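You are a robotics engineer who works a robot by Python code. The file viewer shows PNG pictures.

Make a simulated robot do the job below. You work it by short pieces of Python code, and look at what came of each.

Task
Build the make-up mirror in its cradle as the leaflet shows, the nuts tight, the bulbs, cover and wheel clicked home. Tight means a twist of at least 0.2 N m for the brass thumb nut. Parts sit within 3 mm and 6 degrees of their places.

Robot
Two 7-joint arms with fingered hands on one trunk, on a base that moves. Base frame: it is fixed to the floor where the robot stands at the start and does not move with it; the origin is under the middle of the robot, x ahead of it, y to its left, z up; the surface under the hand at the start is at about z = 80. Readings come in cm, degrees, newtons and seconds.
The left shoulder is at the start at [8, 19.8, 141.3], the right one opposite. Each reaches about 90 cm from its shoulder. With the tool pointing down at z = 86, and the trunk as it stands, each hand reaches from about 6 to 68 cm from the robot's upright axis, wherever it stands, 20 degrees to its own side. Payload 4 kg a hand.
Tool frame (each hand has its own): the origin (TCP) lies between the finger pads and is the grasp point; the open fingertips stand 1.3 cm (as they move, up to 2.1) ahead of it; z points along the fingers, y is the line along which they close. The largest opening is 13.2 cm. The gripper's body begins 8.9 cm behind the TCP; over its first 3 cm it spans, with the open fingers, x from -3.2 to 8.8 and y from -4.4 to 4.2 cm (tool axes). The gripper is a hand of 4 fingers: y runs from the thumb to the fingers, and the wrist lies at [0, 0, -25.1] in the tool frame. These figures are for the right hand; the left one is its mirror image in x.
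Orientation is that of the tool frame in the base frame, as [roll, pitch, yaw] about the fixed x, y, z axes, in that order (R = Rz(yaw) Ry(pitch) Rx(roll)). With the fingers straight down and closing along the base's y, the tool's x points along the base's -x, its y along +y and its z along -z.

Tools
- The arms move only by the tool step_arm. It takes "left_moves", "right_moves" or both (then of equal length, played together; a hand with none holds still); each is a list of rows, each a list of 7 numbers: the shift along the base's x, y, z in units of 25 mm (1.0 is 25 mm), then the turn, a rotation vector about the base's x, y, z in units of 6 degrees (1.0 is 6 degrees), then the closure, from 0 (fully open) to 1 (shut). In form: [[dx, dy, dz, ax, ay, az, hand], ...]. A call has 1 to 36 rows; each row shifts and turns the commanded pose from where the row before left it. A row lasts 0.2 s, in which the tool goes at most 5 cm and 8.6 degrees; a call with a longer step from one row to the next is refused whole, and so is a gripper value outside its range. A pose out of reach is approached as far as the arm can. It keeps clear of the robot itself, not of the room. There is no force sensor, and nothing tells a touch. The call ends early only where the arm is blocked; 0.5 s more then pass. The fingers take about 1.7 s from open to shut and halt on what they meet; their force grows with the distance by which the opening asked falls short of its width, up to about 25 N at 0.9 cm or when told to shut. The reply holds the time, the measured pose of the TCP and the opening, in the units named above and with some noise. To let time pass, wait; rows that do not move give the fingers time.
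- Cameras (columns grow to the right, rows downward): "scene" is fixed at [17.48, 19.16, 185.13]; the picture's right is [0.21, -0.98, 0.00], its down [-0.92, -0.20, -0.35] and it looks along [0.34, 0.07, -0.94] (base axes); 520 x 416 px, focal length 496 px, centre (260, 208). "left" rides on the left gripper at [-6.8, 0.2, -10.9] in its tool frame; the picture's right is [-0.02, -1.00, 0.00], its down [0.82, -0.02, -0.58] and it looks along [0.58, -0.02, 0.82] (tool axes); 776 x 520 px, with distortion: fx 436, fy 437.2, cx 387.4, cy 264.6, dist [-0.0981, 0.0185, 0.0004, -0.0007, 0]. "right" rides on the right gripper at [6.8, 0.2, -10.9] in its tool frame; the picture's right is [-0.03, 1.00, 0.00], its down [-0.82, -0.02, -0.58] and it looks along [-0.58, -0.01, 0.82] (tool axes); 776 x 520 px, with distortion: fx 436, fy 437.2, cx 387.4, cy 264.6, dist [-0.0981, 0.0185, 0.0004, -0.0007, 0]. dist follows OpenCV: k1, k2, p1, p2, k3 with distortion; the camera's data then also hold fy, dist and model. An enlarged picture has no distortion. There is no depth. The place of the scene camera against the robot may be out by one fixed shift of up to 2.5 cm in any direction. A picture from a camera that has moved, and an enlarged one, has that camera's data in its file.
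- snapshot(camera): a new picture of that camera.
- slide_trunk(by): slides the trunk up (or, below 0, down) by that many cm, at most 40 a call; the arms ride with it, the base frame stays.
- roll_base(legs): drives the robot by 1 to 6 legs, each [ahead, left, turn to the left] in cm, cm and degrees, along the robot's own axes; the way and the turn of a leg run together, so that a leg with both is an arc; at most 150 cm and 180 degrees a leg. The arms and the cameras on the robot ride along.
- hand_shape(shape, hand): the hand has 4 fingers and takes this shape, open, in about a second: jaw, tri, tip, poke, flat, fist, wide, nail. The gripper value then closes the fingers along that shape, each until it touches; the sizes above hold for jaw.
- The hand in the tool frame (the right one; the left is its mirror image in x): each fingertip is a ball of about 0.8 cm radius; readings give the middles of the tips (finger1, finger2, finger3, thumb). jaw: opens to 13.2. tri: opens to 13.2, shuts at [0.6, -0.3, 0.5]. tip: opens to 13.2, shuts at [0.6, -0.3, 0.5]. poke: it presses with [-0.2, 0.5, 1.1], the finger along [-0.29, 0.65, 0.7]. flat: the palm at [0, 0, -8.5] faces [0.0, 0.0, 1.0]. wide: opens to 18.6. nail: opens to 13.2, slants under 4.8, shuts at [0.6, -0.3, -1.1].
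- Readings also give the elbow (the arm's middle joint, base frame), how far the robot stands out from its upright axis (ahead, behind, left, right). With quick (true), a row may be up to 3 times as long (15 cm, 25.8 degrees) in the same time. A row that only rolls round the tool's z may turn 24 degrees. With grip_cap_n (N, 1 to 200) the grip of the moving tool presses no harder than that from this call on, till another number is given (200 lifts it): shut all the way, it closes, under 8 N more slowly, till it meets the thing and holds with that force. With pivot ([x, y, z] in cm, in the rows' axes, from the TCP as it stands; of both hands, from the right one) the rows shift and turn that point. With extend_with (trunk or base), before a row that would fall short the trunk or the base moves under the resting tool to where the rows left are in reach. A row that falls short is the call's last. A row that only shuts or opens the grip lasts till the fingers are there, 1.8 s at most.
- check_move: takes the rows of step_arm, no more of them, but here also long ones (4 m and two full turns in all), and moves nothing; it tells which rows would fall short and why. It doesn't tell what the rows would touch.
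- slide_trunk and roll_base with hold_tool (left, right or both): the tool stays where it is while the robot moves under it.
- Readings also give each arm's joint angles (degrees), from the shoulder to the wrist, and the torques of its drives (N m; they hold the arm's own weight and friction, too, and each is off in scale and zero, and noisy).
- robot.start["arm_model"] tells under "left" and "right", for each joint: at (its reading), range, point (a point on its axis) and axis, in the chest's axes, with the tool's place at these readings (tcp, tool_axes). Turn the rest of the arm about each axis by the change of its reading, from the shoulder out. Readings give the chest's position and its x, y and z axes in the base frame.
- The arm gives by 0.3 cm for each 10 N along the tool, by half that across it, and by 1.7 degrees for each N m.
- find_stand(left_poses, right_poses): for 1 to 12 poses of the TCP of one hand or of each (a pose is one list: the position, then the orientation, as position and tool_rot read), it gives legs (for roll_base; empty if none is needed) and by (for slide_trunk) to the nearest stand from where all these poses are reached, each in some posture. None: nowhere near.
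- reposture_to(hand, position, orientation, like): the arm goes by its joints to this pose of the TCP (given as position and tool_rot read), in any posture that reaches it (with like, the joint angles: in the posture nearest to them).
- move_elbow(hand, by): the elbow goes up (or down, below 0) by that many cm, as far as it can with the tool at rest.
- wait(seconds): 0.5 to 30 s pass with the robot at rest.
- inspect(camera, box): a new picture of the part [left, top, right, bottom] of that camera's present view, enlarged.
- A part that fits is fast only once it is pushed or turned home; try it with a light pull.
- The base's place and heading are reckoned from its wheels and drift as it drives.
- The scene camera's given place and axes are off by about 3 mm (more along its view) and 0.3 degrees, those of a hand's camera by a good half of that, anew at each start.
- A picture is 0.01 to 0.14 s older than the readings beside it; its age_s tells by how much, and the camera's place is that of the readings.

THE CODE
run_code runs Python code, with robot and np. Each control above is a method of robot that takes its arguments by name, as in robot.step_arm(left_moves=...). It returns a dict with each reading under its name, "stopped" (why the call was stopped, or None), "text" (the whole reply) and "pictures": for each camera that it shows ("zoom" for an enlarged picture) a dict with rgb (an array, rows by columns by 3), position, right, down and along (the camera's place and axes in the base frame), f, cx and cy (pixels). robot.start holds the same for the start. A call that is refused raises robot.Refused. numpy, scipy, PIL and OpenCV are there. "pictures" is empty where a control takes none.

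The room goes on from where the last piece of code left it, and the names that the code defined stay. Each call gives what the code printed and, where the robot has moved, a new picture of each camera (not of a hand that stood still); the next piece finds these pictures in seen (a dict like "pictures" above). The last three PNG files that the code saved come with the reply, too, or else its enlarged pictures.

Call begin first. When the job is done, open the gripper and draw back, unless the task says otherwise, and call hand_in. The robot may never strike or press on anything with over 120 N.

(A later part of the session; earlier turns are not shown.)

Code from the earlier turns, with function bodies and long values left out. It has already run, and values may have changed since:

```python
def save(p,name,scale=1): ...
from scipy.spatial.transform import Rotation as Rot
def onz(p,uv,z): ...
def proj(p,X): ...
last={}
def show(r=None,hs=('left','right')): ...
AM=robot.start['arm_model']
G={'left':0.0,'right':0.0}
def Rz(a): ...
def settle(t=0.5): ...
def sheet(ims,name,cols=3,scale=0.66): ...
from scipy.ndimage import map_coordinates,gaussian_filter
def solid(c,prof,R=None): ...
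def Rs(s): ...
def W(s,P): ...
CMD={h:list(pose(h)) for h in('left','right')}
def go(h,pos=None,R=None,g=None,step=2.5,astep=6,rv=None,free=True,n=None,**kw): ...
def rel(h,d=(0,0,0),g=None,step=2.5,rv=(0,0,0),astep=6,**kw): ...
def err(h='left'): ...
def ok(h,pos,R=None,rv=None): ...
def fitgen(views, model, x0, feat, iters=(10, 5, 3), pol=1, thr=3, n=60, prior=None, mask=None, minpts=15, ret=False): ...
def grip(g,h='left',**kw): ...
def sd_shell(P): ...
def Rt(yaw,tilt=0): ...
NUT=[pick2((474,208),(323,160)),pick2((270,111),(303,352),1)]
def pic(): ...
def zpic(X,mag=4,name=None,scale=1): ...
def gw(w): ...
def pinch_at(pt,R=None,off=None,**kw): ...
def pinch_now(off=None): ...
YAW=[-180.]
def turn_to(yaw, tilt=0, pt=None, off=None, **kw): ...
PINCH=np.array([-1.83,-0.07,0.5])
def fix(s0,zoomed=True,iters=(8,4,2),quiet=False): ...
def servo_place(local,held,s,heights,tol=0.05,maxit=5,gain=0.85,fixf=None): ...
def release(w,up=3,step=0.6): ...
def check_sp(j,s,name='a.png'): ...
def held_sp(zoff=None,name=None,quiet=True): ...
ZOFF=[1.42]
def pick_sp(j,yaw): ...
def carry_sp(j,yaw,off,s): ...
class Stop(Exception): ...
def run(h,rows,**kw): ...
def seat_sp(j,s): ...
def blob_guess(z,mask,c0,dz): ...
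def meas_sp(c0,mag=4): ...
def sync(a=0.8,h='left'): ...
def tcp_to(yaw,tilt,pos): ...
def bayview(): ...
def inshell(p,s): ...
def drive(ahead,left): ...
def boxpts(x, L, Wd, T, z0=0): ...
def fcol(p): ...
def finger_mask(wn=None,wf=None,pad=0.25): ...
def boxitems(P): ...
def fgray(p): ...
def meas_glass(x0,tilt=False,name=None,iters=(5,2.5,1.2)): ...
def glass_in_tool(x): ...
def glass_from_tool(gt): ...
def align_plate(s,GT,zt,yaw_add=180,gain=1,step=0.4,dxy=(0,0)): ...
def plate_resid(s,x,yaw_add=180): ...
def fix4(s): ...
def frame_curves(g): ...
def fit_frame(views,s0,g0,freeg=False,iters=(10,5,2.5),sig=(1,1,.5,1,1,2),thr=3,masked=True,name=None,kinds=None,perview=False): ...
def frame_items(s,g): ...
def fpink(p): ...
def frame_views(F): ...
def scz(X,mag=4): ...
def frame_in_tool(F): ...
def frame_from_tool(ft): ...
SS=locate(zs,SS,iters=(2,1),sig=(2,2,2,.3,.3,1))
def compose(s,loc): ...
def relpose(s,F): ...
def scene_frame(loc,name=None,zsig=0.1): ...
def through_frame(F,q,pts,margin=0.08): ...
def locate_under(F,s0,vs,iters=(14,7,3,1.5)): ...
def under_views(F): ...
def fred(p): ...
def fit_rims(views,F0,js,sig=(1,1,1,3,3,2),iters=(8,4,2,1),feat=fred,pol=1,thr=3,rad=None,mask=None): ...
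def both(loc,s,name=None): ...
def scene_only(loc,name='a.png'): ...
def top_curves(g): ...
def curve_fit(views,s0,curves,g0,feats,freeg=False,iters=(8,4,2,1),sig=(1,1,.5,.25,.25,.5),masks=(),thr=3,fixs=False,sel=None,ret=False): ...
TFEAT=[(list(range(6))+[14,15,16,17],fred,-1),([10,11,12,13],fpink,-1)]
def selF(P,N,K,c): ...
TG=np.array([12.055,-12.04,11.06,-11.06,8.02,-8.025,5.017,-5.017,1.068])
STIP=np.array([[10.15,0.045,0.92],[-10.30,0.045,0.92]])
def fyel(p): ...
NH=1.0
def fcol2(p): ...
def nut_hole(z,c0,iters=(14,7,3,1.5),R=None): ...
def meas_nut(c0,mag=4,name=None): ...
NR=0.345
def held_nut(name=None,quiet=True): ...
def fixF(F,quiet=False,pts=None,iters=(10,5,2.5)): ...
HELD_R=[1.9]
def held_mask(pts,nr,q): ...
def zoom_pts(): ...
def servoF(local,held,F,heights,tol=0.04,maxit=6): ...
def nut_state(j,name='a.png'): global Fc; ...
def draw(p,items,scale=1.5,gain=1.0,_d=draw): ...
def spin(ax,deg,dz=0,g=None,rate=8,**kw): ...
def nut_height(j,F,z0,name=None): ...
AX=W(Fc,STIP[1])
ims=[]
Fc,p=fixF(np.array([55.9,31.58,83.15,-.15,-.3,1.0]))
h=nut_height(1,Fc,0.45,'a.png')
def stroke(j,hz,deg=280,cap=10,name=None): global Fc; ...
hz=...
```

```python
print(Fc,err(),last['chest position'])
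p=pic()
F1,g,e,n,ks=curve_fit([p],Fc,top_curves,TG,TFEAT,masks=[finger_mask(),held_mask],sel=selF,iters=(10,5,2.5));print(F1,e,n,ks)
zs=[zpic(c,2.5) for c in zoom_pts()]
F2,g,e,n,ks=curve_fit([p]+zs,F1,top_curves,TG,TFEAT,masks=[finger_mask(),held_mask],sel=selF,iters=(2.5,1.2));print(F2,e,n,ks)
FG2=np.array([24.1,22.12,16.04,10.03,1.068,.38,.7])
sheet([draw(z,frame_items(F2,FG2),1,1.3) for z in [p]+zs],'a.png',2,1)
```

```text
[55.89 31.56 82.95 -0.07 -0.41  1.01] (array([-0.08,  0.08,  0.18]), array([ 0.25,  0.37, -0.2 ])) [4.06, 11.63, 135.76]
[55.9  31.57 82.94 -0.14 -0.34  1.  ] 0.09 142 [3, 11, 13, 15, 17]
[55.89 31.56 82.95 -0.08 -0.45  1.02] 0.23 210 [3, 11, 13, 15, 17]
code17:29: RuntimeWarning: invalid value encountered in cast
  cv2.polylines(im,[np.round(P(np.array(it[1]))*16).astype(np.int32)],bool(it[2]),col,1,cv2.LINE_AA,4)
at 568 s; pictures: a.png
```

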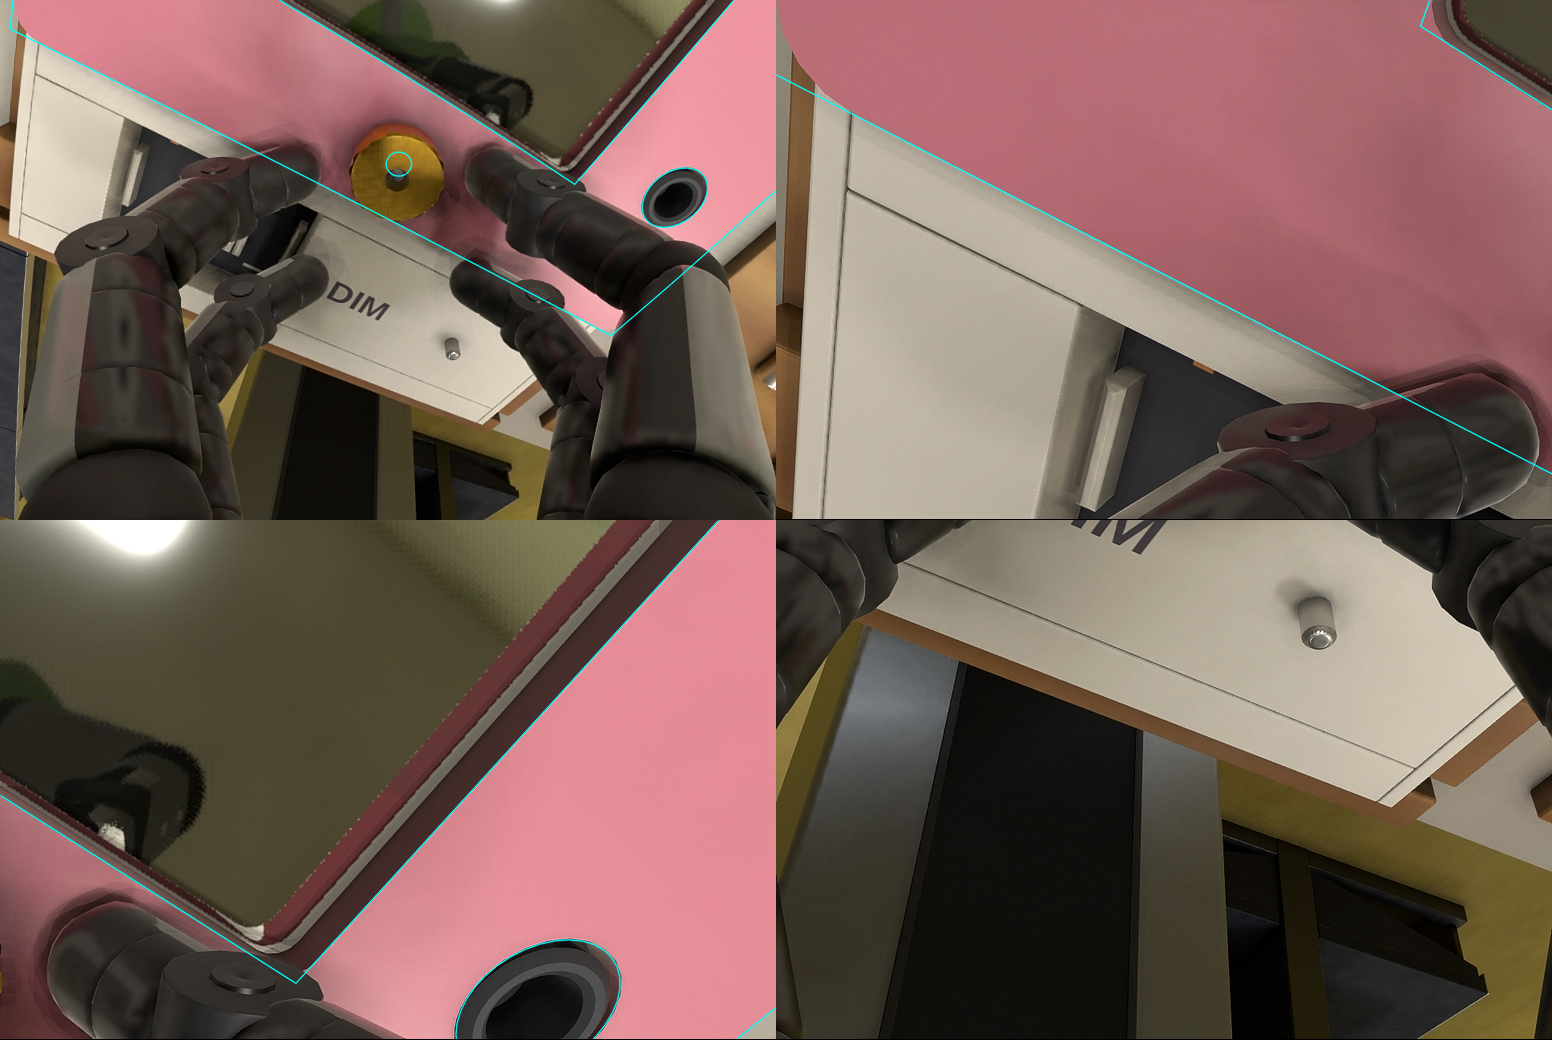

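```python
FRD=np.array([55.79,31.6,83.03,0,0,0.9])
def scoreF(p,F):
    P,N,K=top_curves(TG);c=(p['position']-F[:3])@Rs(F);X=W(F,P)
    m=((X-p['position'])@p['along']>0.55*np.linalg.norm(X-p['position'],axis=1))&selF(P,N,K,c)
    P,N,K=P[m],N[m],K[m];a=proj(p,W(F,P-0.07*N));b=proj(p,W(F,P+0.07*N));H,Wd=p['rgb'].shape[:2]
    m=(a[:,0]>3)&(a[:,0]<Wd-3)&(a[:,1]>3)&(a[:,1]<H-3);a,b=a[m],b[m]
    m=finger_mask()(a,a,p)&held_mask(a,a,p);a,b=a[m],b[m]
    I=p['rgb'].astype(float);f=(I[...,0]-I[...,1])
    d=map_coordinates(f,[a[:,1],a[:,0]],order=1,mode='nearest')-map_coordinates(f,[b[:,1],b[:,0]],order=1,mode='nearest')
    return np.mean(d)
def fixF(F,quiet=False):
    p=pic();e0,ea=err();G0=FRD.copy();G0[:3]-=e0;G0[3:]-=ea*.5;res=[]
    for st,its in((G0,(6,3,2)),(F,(6,3,2)),(G0,(12,6,2.5)),(G0+[0,0,.2,0,0,0],(5,2.5)),(G0-[0,0,.2,0,0,0],(5,2.5))):
        try:
            F1,g,e,n,ks=curve_fit([p],st,top_curves,TG,TFEAT,masks=[finger_mask(),held_mask],sel=selF,iters=its,sig=(.5,.5,.15,.2,.2,.3));res.append((scoreF(p,F1),F1))
        except Exception as ex: pass
    sc_,F1=max(res,key=lambda r:r[0])
    vs=[p]+[zpic(c,2.5) for c in zoom_pts()[:NZ[0]]]
    F2,g,e,n,ks=curve_fit(vs,np.r_[F1[:3],G0[3:]*.5+F1[3:]*.5],top_curves,TG,TFEAT,masks=[finger_mask(),held_mask],sel=selF,iters=(2.5,1.2),sig=(.5,.5,.3,.2,.2,.3))
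    if not quiet or e>0.35 or np.abs(F2[:3]-G0[:3]).max()>0.35: print('frame',F2,'guess',G0[:3],e,n,ks,round(sc_,1))
    return F2,p
NZ=[2]
Fc,p=fixF(Fc)
def knurl(j): return zpic(pinch_now()+[0,0,0],5)['rgb']
def stroke_watch(j,hz,chunks,cap,name='a.png',back=True):
    global Fc
    ax=W(Fc,STIP[j]);tg=W(Fc,[*STIP[j,:2],max(hz+0.68,0.76)])
    pinch_at(tg,step=0.2);settle()
    grip(1.0,grip_cap_n=cap);settle(0.5);ims=[knurl(j)];y0=YAW[0];print('start',last['left_joint torques'],last['left_grip_width'])
    for d in chunks:
        spin(ax,-d,-d/3600.);print(YAW[0]-y0,'tq',last['left_joint torques'],'w',last['left_grip_width'],'yawerr',err()[1][2].round(2));ims.append(knurl(j))
    sheet([np.clip(i*1.4,0,255).astype(np.uint8) for i in ims],name,3,0.55)
    if back:
        grip(gw(3.9));spin(ax,y0-YAW[0],0);settle()
        Fc,p=fixF(Fc,quiet=True);h=nut_height(j,Fc,max(0,hz-sum(chunks)/3600.));print('h',h[:3]);return float(h[0])
hz=stroke_watch(1,0.17,[56]*5,10)
```

```text
frame [55.9  31.56 82.94 -0.05 -0.38  0.99] guess [55.87 31.52 82.85] 0.2 209 [3, 11, 13, 15, 17] 40.2
start [1.44, 4.46, 12.31, 4.97, -0.3, -0.03, -0.02] 1.53
-56 tq [0.73, 4.26, 12.84, 5.26, 0.04, 0.23, -0.01] w 1.46 yawerr -0.1
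-112 tq [0.6, 6.4, 12.15, 5.38, 0.23, 0.42, -0.08] w 1.47 yawerr -0.2
-168 tq [1.55, 9.3, 13.7, 6.22, -0.27, 0.42, -0.15] w 1.46 yawerr -0.3
-224 tq [0.37, 7.66, 12.95, 6.0, 0.38, 0.62, -0.12] w 1.45 yawerr -0.3
-280 tq [2.55, 4.45, 10.66, 4.51, -1.05, -0.73, -0.17] w 1.37 yawerr -0.1
h (np.float64(0.143), 0.89, 53)
at 590 s; pictures: scene, a.png
```

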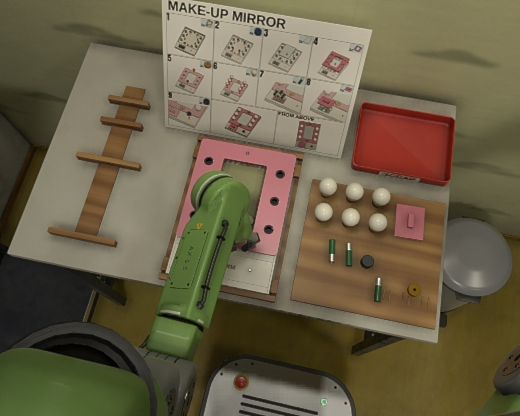

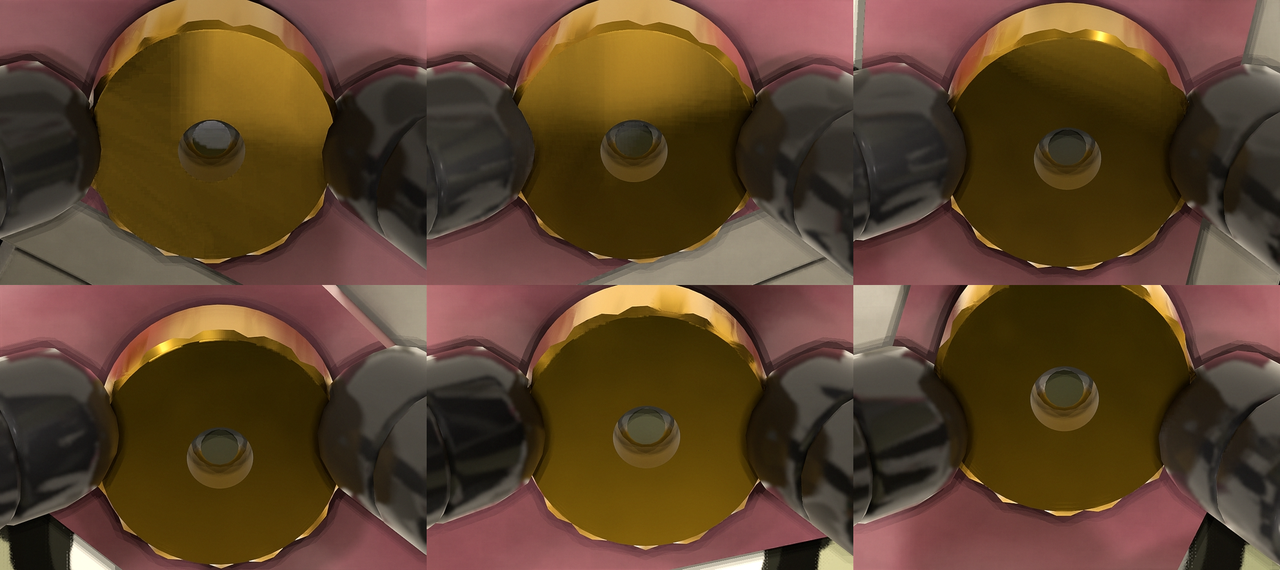

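```python
hz=stroke_watch(1,0.1,[8,8,8,8,8,16,16,16],200,back=False)
```

```text
start [1.23, 4.01, 11.72, 4.81, -0.24, 0.04, 0.03] 1.45
-8 tq [1.33, 2.59, 10.96, 3.85, -0.15, -0.46, -0.17] w 1.44 yawerr -0.1
-16 tq [1.41, 3.28, 11.06, 4.2, -0.57, -0.36, -0.13] w 1.44 yawerr -0.1
-24 tq [1.9, 2.1, 10.52, 4.38, -0.47, -0.39, -0.3] w 1.44 yawerr 0.3
-32 tq [2.4, 3.64, 11.14, 4.33, -0.67, -0.41, -0.24] w 1.44 yawerr 0.1
-40 tq [2.58, -0.13, 9.78, 3.41, -1.06, -1.12, -0.12] w 1.46 yawerr -0.1
-56 tq [2.98, -0.32, 9.13, 3.57, -1.45, -1.71, -0.35] w 1.42 yawerr 0.5
-72 tq [4.47, -0.26, 8.85, 2.84, -2.57, -2.44, -0.13] w 1.34 yawerr 0.0
-88 tq [8.14, -0.22, 9.74, 3.9, -4.7, -3.32, -0.12] w 1.22 yawerr 0.2
at 598 s; pictures: scene, left, a.png
```

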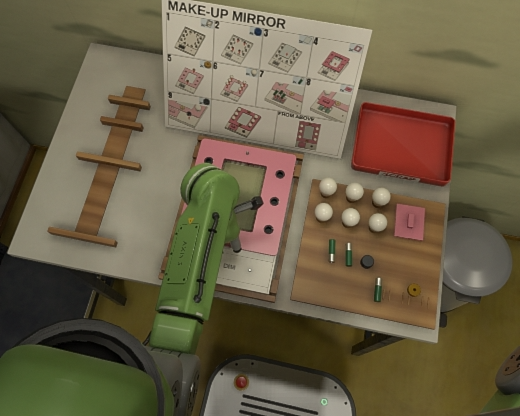

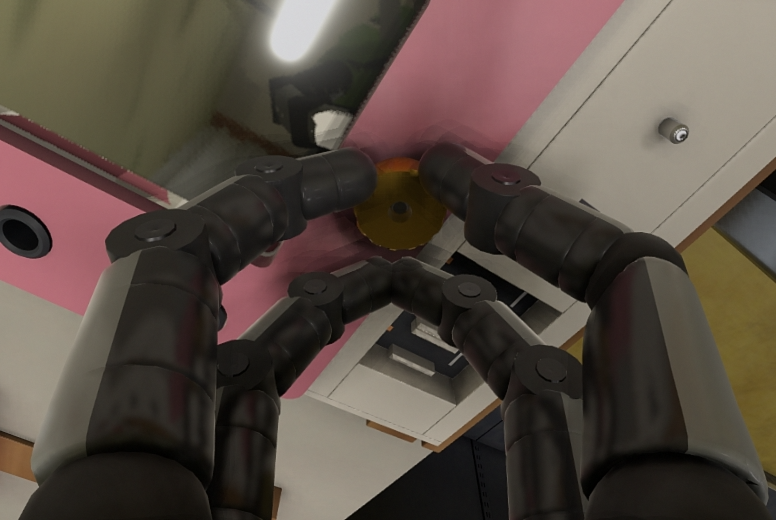

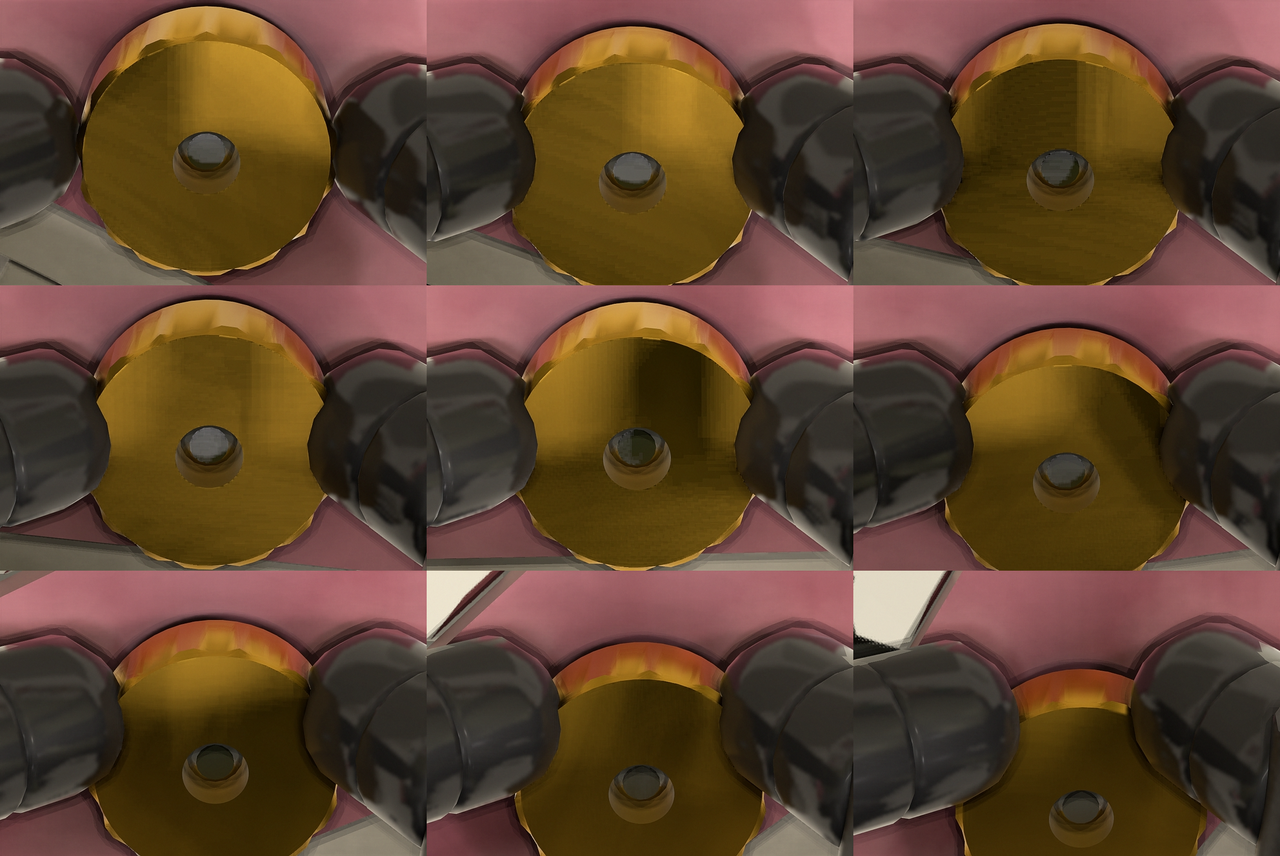

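```python
grip(gw(4.4));settle();print(last['left_joint torques'],err())
rel('left',[0,0,2.5],step=0.6);settle();print(last['left_joint torques'],err())
sync()
tcp_to(-180,0,[43,31.4,91]);settle();sync();Fc,p=fixF(FRD)
h=nut_height(1,Fc,0.05,'a.png');print(h[:3])
print(relpose(SS,fit_rims([scz(W(SS,c),5) for c in([3,-5,2],[3,5,2])],compose(SS,np.array([0.03,-.04,2.3,0,0,0])),[1,2,3,4,5],iters=(4,2,1),sig=(1,1,.02,.05,.05,1))[0][:6]))
```

```text
[1.1, 3.55, 10.67, 4.44, -0.07, 0.02, -0.01] (array([-0.04,  0.08,  0.4 ]), array([ 0.31,  0.07, -0.  ]))
[1.25, 4.85, 12.17, 5.0, -0.19, 0.12, -0.03] (array([0.05, 0.04, 0.23]), array([ 0.17,  0.11, -0.  ]))
frame [55.76 31.68 82.91  0.2  -0.28  0.84] guess [55.82 31.59 83.03] 0.24 310 [0, 2, 3, 4, 5, 10, 12, 14, 15, 16, 17] 26.5
(np.float64(0.231), 1.09, 27)
[ 0.   -0.01  2.3   0.   -0.    0.  ]
at 607 s; pictures: scene, left, a.png
```

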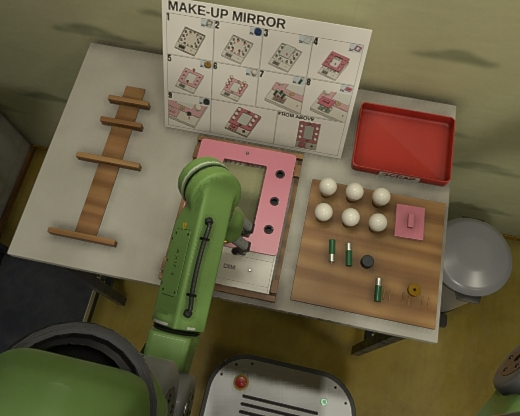

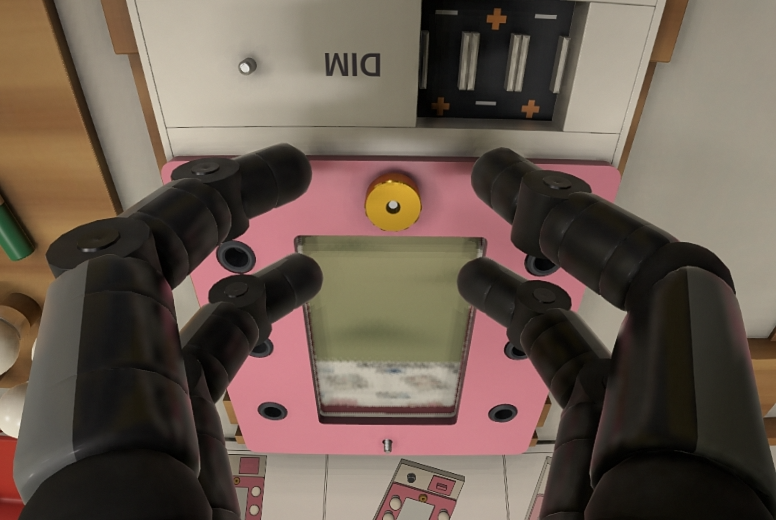

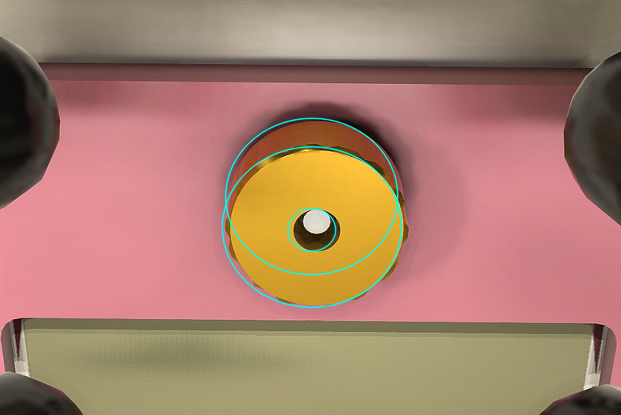

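```python
grip(0)
tcp_to(-270,0,[47,42,92])
Rl=Rt(-270,42)
if ok('left',[46.5,41,89],Rl):
    go('left',[46.5,41,89],Rl);settle();sync();show(hs=['left'])
    HELD_R[0]=0;Fc,p=fixF(FRD)
    z=zpic(W(Fc,[*STIP[1,:2],.6]),6)
    it=[('poly',W(Fc,solid([*STIP[1,:2],0],[pr])),1) for pr in[(1.3,0),(1.3,1.0)]]+frame_items(Fc,FG2)
    sheet([np.clip(z['rgb']*1.5,0,255).astype(np.uint8),draw(z,it,1,1.5)],'a.png',2,1)
```

```text
left [46.44, 40.93, 89.01] [179.8, -42.0, -90.1] w 13.02 q [37.5, -10.3, 64.6, 34.8, 96.6, -149.4, -149.1]
t 615.4 stopped None
frame [55.71 31.74 82.91  0.03 -0.02  0.85] guess [55.8  31.61 83.03] 0.16 595 [0, 1, 2, 3, 4, 5, 10, 11, 13, 14, 15, 16, 17] 25.7
at 615 s; pictures: scene, left, a.png
```

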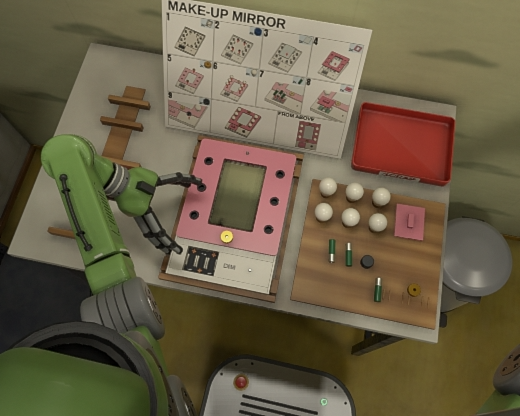

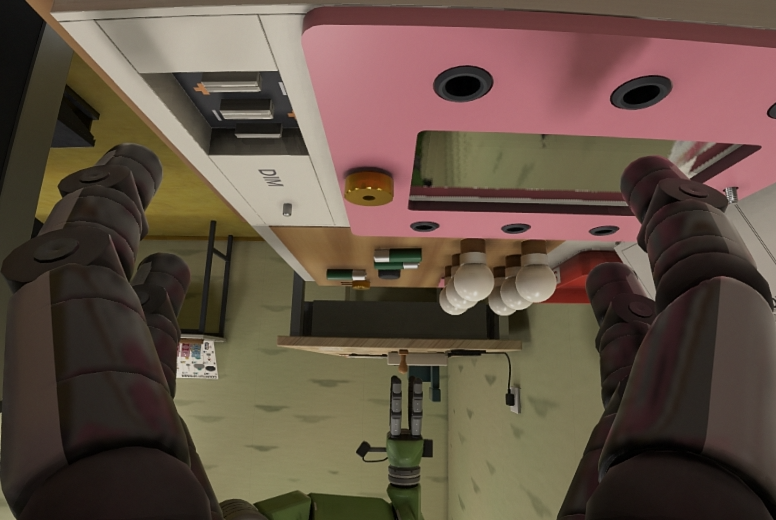

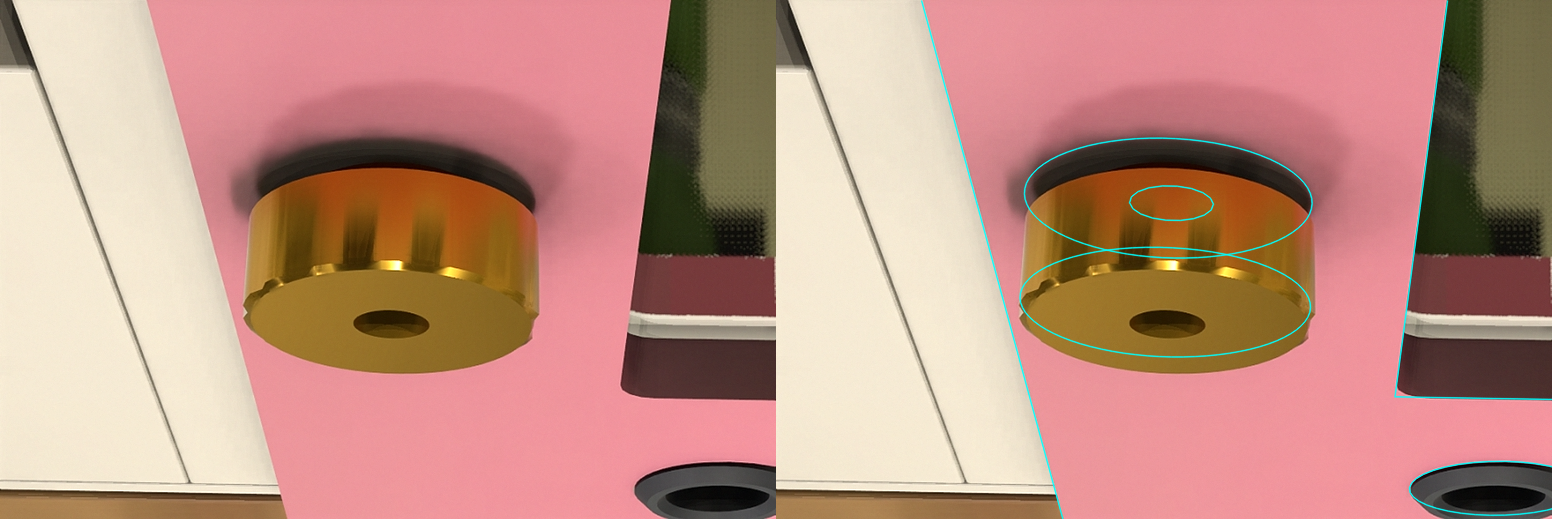

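```python
NH=1.18;HELD_R[0]=1.9
def wrist_axes(q):
    m=AM['left'];R=np.eye(3);t=np.zeros(3);A=[];P=[]
    for i in range(7):
        a=np.array(m['axis'][i]);a=a/np.linalg.norm(a);p=np.array(m['point'][i]);A.append(R@a);P.append(R@p+t)
        Ri=Rot.from_rotvec(a*np.radians(q[i]-m['at'][i])).as_matrix();t=R@(p-Ri@p)+t;R=R@Ri
    return np.array(A),np.array(P),R@np.array(m['tcp'])+t,R@np.array(m['tool_axes']).T
def twist(dt,q):
    A,P,tcp,R=wrist_axes(q);c=tcp+R@PINCH
    J=np.array([[np.cross(A[i],(c-P[i])/100)@R[:,0],np.cross(A[i],(c-P[i])/100)@R[:,1],A[i][2]] for i in(4,5,6)])
    return np.linalg.solve(J,np.array(dt)[4:])
def centre_on_nut(j,hz,hp):
    global Fc
    for it in range(4):
        Fc,p=fixF(Fc,quiet=True);c0=W(Fc,[*STIP[j,:2],hz]);c,e,n,z=meas_nut(c0,4)
        if n<45 or np.linalg.norm(c-c0)>0.2: print('nut fit?',c-c0,e,n);c=c0
        d=c+[0,0,hp]-pinch_now();dt=d@CMD['left'][1];print('centre resid(tool)',dt,'hole-vs-model',c-c0)
        if abs(dt[0])<0.05 and abs(dt[1])<0.08 and abs(dt[2])<0.07: break
        rel('left',d*(1 if it==0 else .8),step=0.3);settle()
    return c
def tighten(j,steps=8,d=4,name='a.png'):
    ax=centre_on_nut(j,0,0.84)
    base=[]
    for k in range(4): spin(ax,-3);base.append(last['left_joint torques'])
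    spin(ax,12);settle();base=np.mean(base,0);print('base',base)
    ax=centre_on_nut(j,0,0.84)
    grip(1.0,grip_cap_n=200);settle(1.0);ims=[knurl(j)];print('grip',twist(np.array(last['left_joint torques'])-base,last['left_joint angles']),last['left_fingertips'])
    for k in range(steps):
        spin(ax,-d);w=twist(np.array(last['left_joint torques'])-base,last['left_joint angles']);print(-(k+1)*d,'Fx,Fy,T',w,'tq7',last['left_joint torques'][6]);ims.append(knurl(j))
        if np.hypot(w[0],w[1])>10: print('side load, stop');break
    grip(gw(4.2));settle()
    sheet([np.clip(i*1.4,0,255).astype(np.uint8) for i in ims],name,3,0.55)
go('left',[47,42,92],Rt(-270));grip(gw(4.2))
turn_to(0,0,W(FRD,[*STIP[1,:2],5]));settle();sync();pinch_at(W(FRD,[*STIP[1,:2],1.6]),step=.8);settle();show(hs=['left'])
Fc=FRD.copy();tighten(1)
```

```text
left [46.67, 38.01, 89.77] [-179.8, -0.1, 62.6] w 4.16 q [10.8, -40.2, 91.1, 46.5, 41.1, -120.6, 3.0]
right [50.75, -33.19, 96.19] [179.9, -0.2, 179.9] w 13.2 q [32.8, -5.2, 84.6, 22.0, 135.3, 126.6, 12.3]
t 625.5 stopped stopped in row 10 (left hand): the arm was blocked (arm near the robot's body); the commanded pose is now the measured one
Traceback (most recent call last):
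  File "code28", line 26, in turn_to
    Ri=Rt(YAW[0]+d*i/k,tilt);r=pinch_at(p0+(pt-p0)*i/k,Ri,off,astep=8,**kw)
                               ~~~~~~~~^^^^^^^^^^^^^^^^^^^^^^^^^^^^^^^^^^^^
  File "code28", line 17, in pinch_at
    return go('left',np.array(pt,float)-R@(PINCH if off is None else off),R,**kw)
  File "code21", line 19, in go
    r=run(h,rows_for(h,pos,R,g,step,astep,rv=rv,frm=CMD[h],n=n),**kw)
  File "code37", line 15, in run
    resync('left');resync('right');show();raise Stop(r['stopped'])
                                          ^^^^^^^^^^^^^^^^^^^^^^^^
Stop: stopped in row 10 (left hand): the arm was blocked (arm near the robot's body); the commanded pose is now the measured one
at 626 s; pictures: scene, left
```

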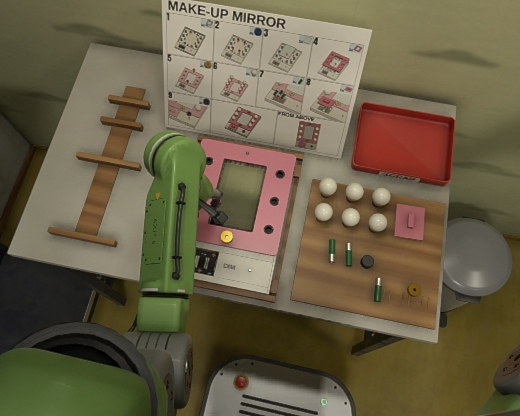

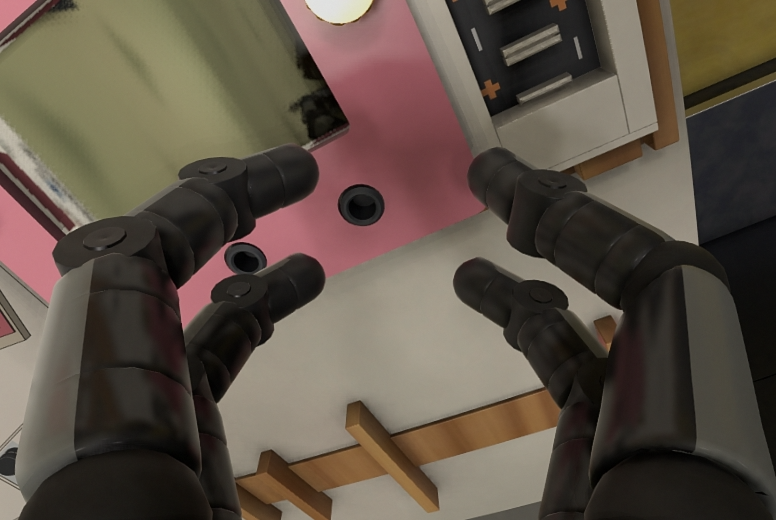

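```python
YAW[0]=-117.4
go('left',[54,34,90],Rt(-117.4));go('left',[53,29,90]);tcp_to(0,0,[52,30,89.5])
pinch_at(W(FRD,[*STIP[1,:2],4]));settle();sync();pinch_at(W(FRD,[*STIP[1,:2],1.7]),step=.8);settle();show(hs=['left'])
Fc=FRD.copy();tighten(1)
```

```text
left [43.54, 31.46, 85.29] [179.9, -0.1, 179.8] w 4.16 q [0.5, -50.1, 92.0, 46.8, 34.2, -107.4, 123.7]
t 634.9 stopped None
centre resid(tool) [ 0.05 -0.08  0.94] hole-vs-model [0.01 0.03 0.  ]
centre resid(tool) [ 0.17  0.12 -0.03] hole-vs-model [-0.    0.03  0.  ]
centre resid(tool) [0.01 0.02 0.02] hole-vs-model [0.   0.03 0.  ]
base [ 1.41  4.67 11.83  4.96 -0.19  0.06 -0.06]
centre resid(tool) [-0.01 -0.04  0.02] hole-vs-model [0.   0.03 0.  ]
grip [0.16 0.11 0.11] [[-1.8, 1.66, 0.39], [1.79, 0.37, 0.41], [1.72, -0.66, 0.35], [-1.81, -1.84, 0.5]]
-4 Fx,Fy,T [-0.72 -0.21 -0.02] tq7 -0.08
-8 Fx,Fy,T [-1.58 -0.68 -0.11] tq7 -0.18
-12 Fx,Fy,T [-1.79 -0.72 -0.24] tq7 -0.31
-16 Fx,Fy,T [-0.97  0.75 -0.3 ] tq7 -0.35
-20 Fx,Fy,T [-0.42  0.46 -0.4 ] tq7 -0.45
-24 Fx,Fy,T [ 0.42  0.73 -0.29] tq7 -0.34
-28 Fx,Fy,T [ 0.19  0.54 -0.36] tq7 -0.41
-32 Fx,Fy,T [-0.56  0.58 -0.37] tq7 -0.42
at 650 s; pictures: scene, left, a.png
```

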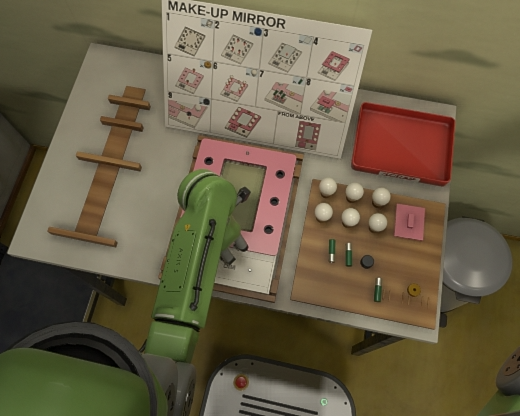

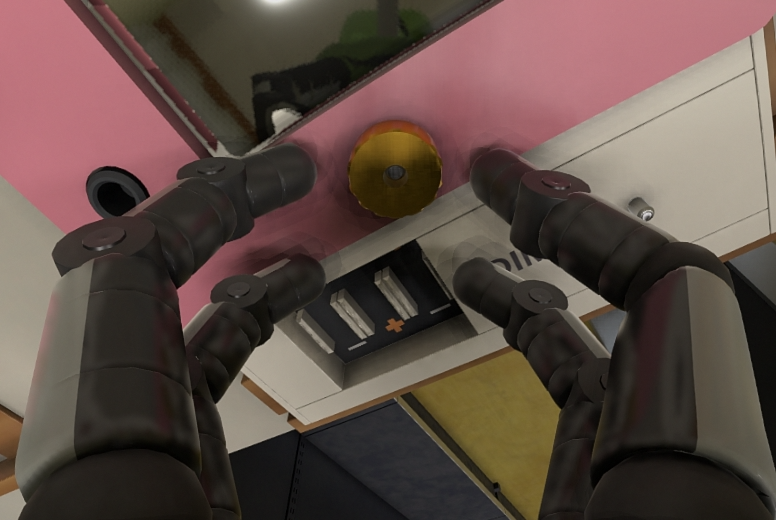

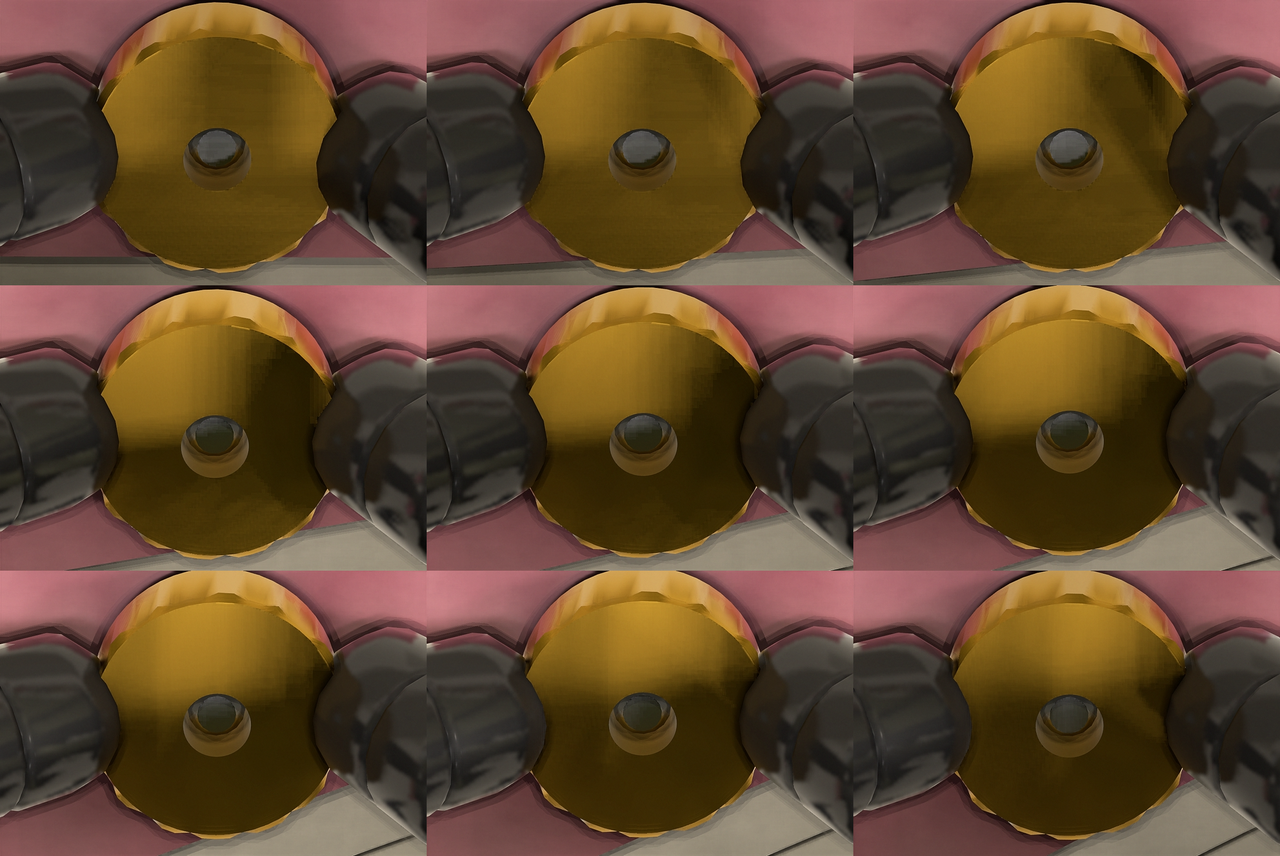

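```python
rel('left',[0,0,3],step=0.8);rel('left',[3,-2,4]);sync()
c=np.r_[NUT[1][:2],80.95]+[0.2,0.1,0]
turn_to(-120,0,[48,12,92]);turn_to(-225,0,c+[0,0,7]);settle();sync();show(hs=['left'])
za=zpic(c+[0,0,.5],4)
turn_to(-315,0,c+[0,0,4.5]);settle();sync();show(hs=['left']);zb=zpic(c+[0,0,.5],3)
sheet([np.clip(z['rgb']*1.4,0,255).astype(np.uint8) for z in(za,zb)],'a.png',2,1)
```

```text
left [44.16, -10.41, 88.49] [-180.0, 0.1, -45.1] w 4.33 q [-52.2, 18.5, 43.6, 31.5, 38.1, -114.7, -44.7]
t 659.3 stopped None
left [41.57, -10.42, 86.01] [179.9, -0.2, -135.2] w 4.33 q [-54.6, 16.5, 35.2, 42.9, 38.9, -116.1, -131.7]
t 662.6 stopped None
at 663 s; pictures: scene, left, a.png
```

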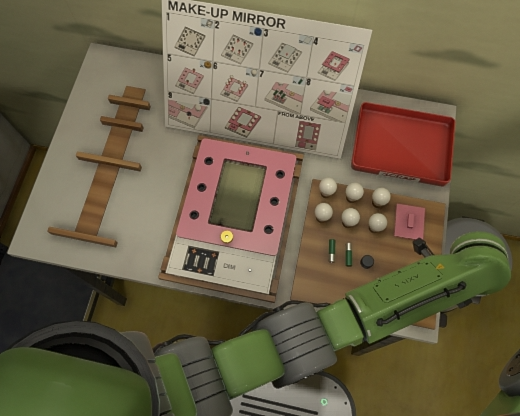

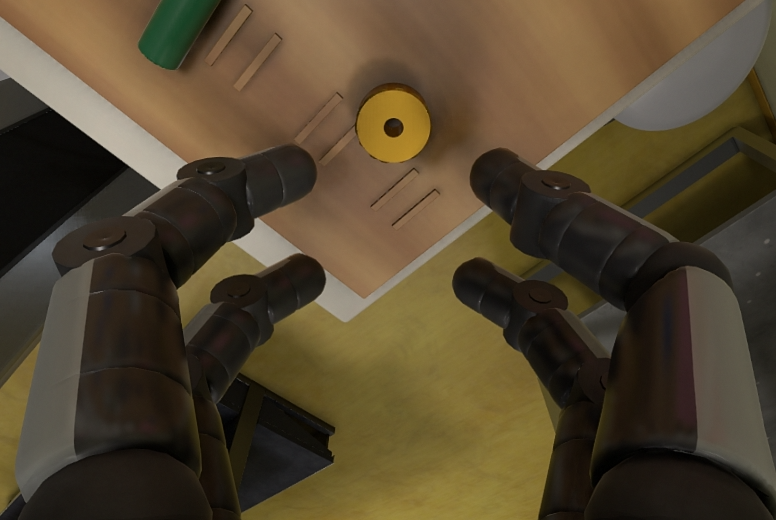

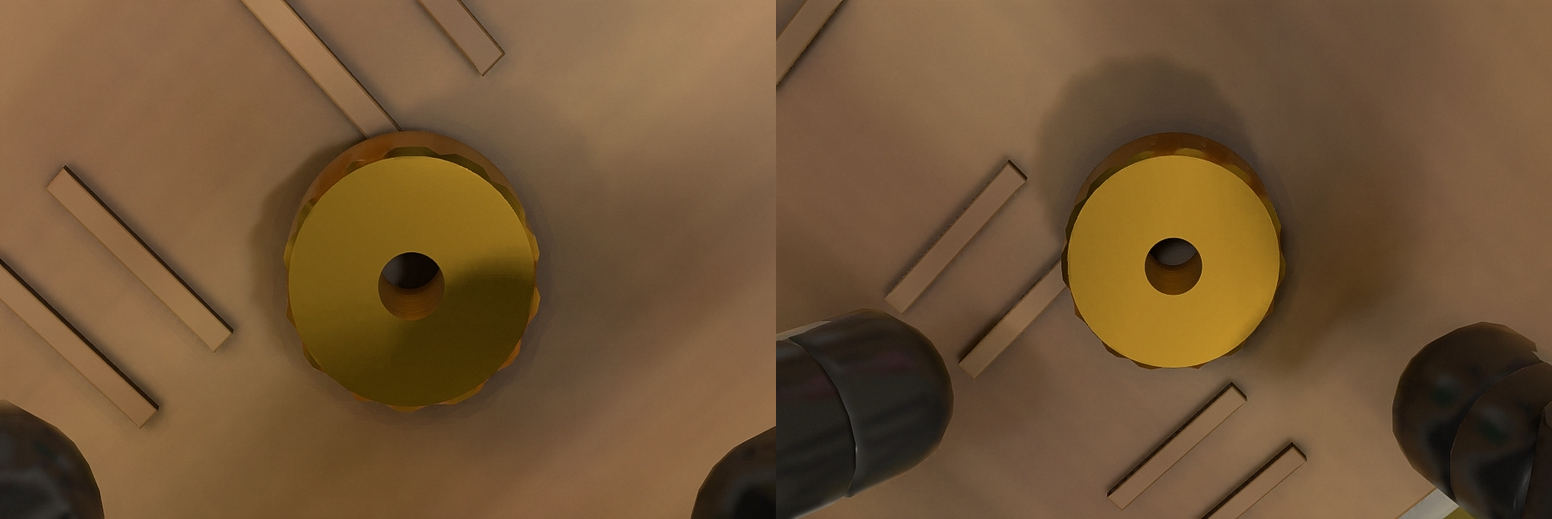

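```python
NR=0.341
c=onz(zb,(397,266),80.93+NH)-[0,0,NH];c,r_,e,n=nut_hole(zb,c);print(c,r_,e,n)
grip(gw(3.7));turn_to(-180,0,c+[0,0,4.5]);settle();sync()
def meas_nut(c0,mag=4,name=None,iters=(9,5,3,1.5)):
    z=zpic(np.array(c0)+[0,0,.6],mag);best=None
    for dx,dy in[(0,0),(.15,0),(-.15,0),(0,.15),(0,-.15)]:
        o=nut_hole(z,np.array(c0)+[dx,dy,0],iters=iters)
        if best is None or o[3]/(o[2]+.3)>best[3]/(best[2]+.3): best=o
        if best[3]>=55 and best[2]<0.45: break
    c,r,e,n=best
    if name: save(draw(z,[('circ',c+[0,0,NH],r),('circ',c+[0,0,NH-.05],1.3),('circ',c+[0,0,.26],1.3)],0.8,1.5),name)
    return c,(e,round(float(r),3)),n,z
c,e,n,z=meas_nut(c,4);print(c,e,n)
pinch_at(c+[0,0,2.2],step=0.8);settle();sync(.5);c,e,n,z=meas_nut(c,4);print(c,e,n,err())
for it in range(3):
    pinch_at(c+[0,0,0.86],step=0.4);settle();c,e,n,z=meas_nut(c,4,'a.png');d=(c+[0,0,.86]-pinch_now())@CMD['left'][1];print(c,e,n,d,err())
    if abs(d[0])<0.06 and abs(d[1])<0.12: break
assert n>45
ZOFF[0]=0.5+pinch_now()[2]-c[2]
grip(1.0,grip_cap_n=10);settle(1.0)
rel('left',[0,0,2.5],step=0.6);settle();print(last['left_grip_width'],last['left_fingertips'])
OFFP=held_nut('b.png',False)
```

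```text
[43.06 -8.98 80.93] 0.33610254855292493 0.1 60
[43.02 -8.85 80.93] (0.17, 0.341) 59
[42.97 -8.81 80.93] (0.12, 0.339) 55 (array([-0.03, -0.05,  0.07]), array([ 0.  ,  0.07, -0.04]))
[43.   -8.88 80.93] (0.13, 0.343) 57 [ 0.04  0.07 -0.  ] (array([-0.04,  0.09,  0.05]), array([-0.  , -0.03, -0.04]))
1.5 [[-1.77, 1.72, 0.48], [1.77, 0.58, 0.38], [1.79, -0.52, 0.4], [-1.92, -1.84, 0.51]]
held [-1.75 -0.13  1.36] (0.17, 0.345) 56
at 676 s; pictures: scene, left, a.png, b.png
```

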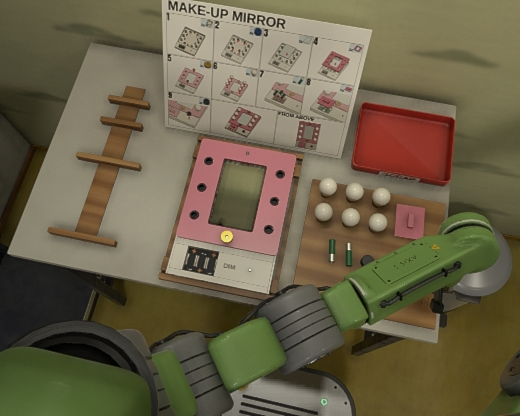

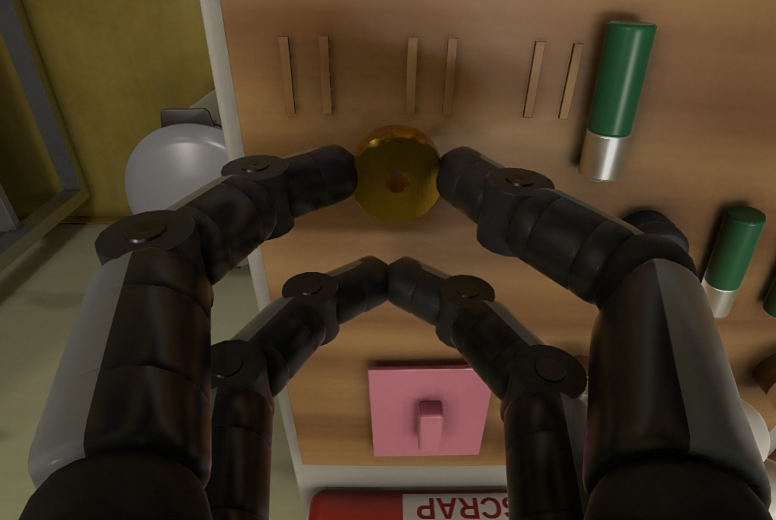

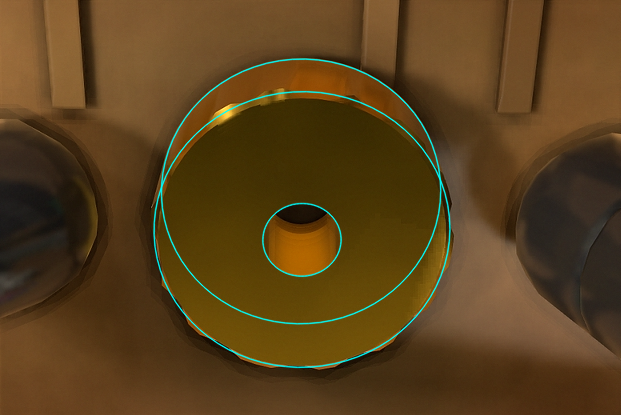

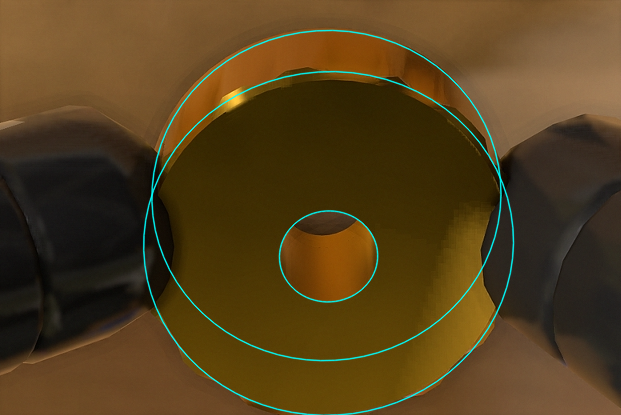

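```python
P=pinch_now();pinch_at([P[0],P[1],91.5]);pinch_at([50,15,91.5])
STIP=np.array([[10.2,0.03,0.92],[-10.25,0.03,0.92]])
tg=W(FRD,STIP[0])
turn_to(-160,0,tg+[0,0,5],OFFP);settle();sync();pinch_at(tg+[0,0,2.6],off=OFFP,step=1);settle();show(hs=['left']);print(err())
Fc,p=fixF(FRD)
z=zpic(W(Fc,STIP[0]),6);save(draw(z,[('poly',W(Fc,solid(STIP[0],[(.2,0)])),1),('poly',W(Fc,solid(STIP[0],[(.3,-.92)])),1)]+frame_items(Fc,FG2)[8:],1,1.4),'a.png')
```

```text
left [67.65, 32.18, 87.65] [-179.9, 0.1, 20.0] w 1.41 q [1.0, 30.7, 34.9, 18.9, 31.6, -101.8, -39.3]
t 683.6 stopped None
(array([-0.03, -0.08, -0.26]), array([ 0.03,  0.07, -0.  ]))
frame [55.65 31.55 83.11  0.03 -0.21  0.75] guess [55.82 31.68 83.29] 0.23 278 [2, 10, 12, 13, 14, 16, 17] 36.5
at 684 s; pictures: scene, left, a.png
```

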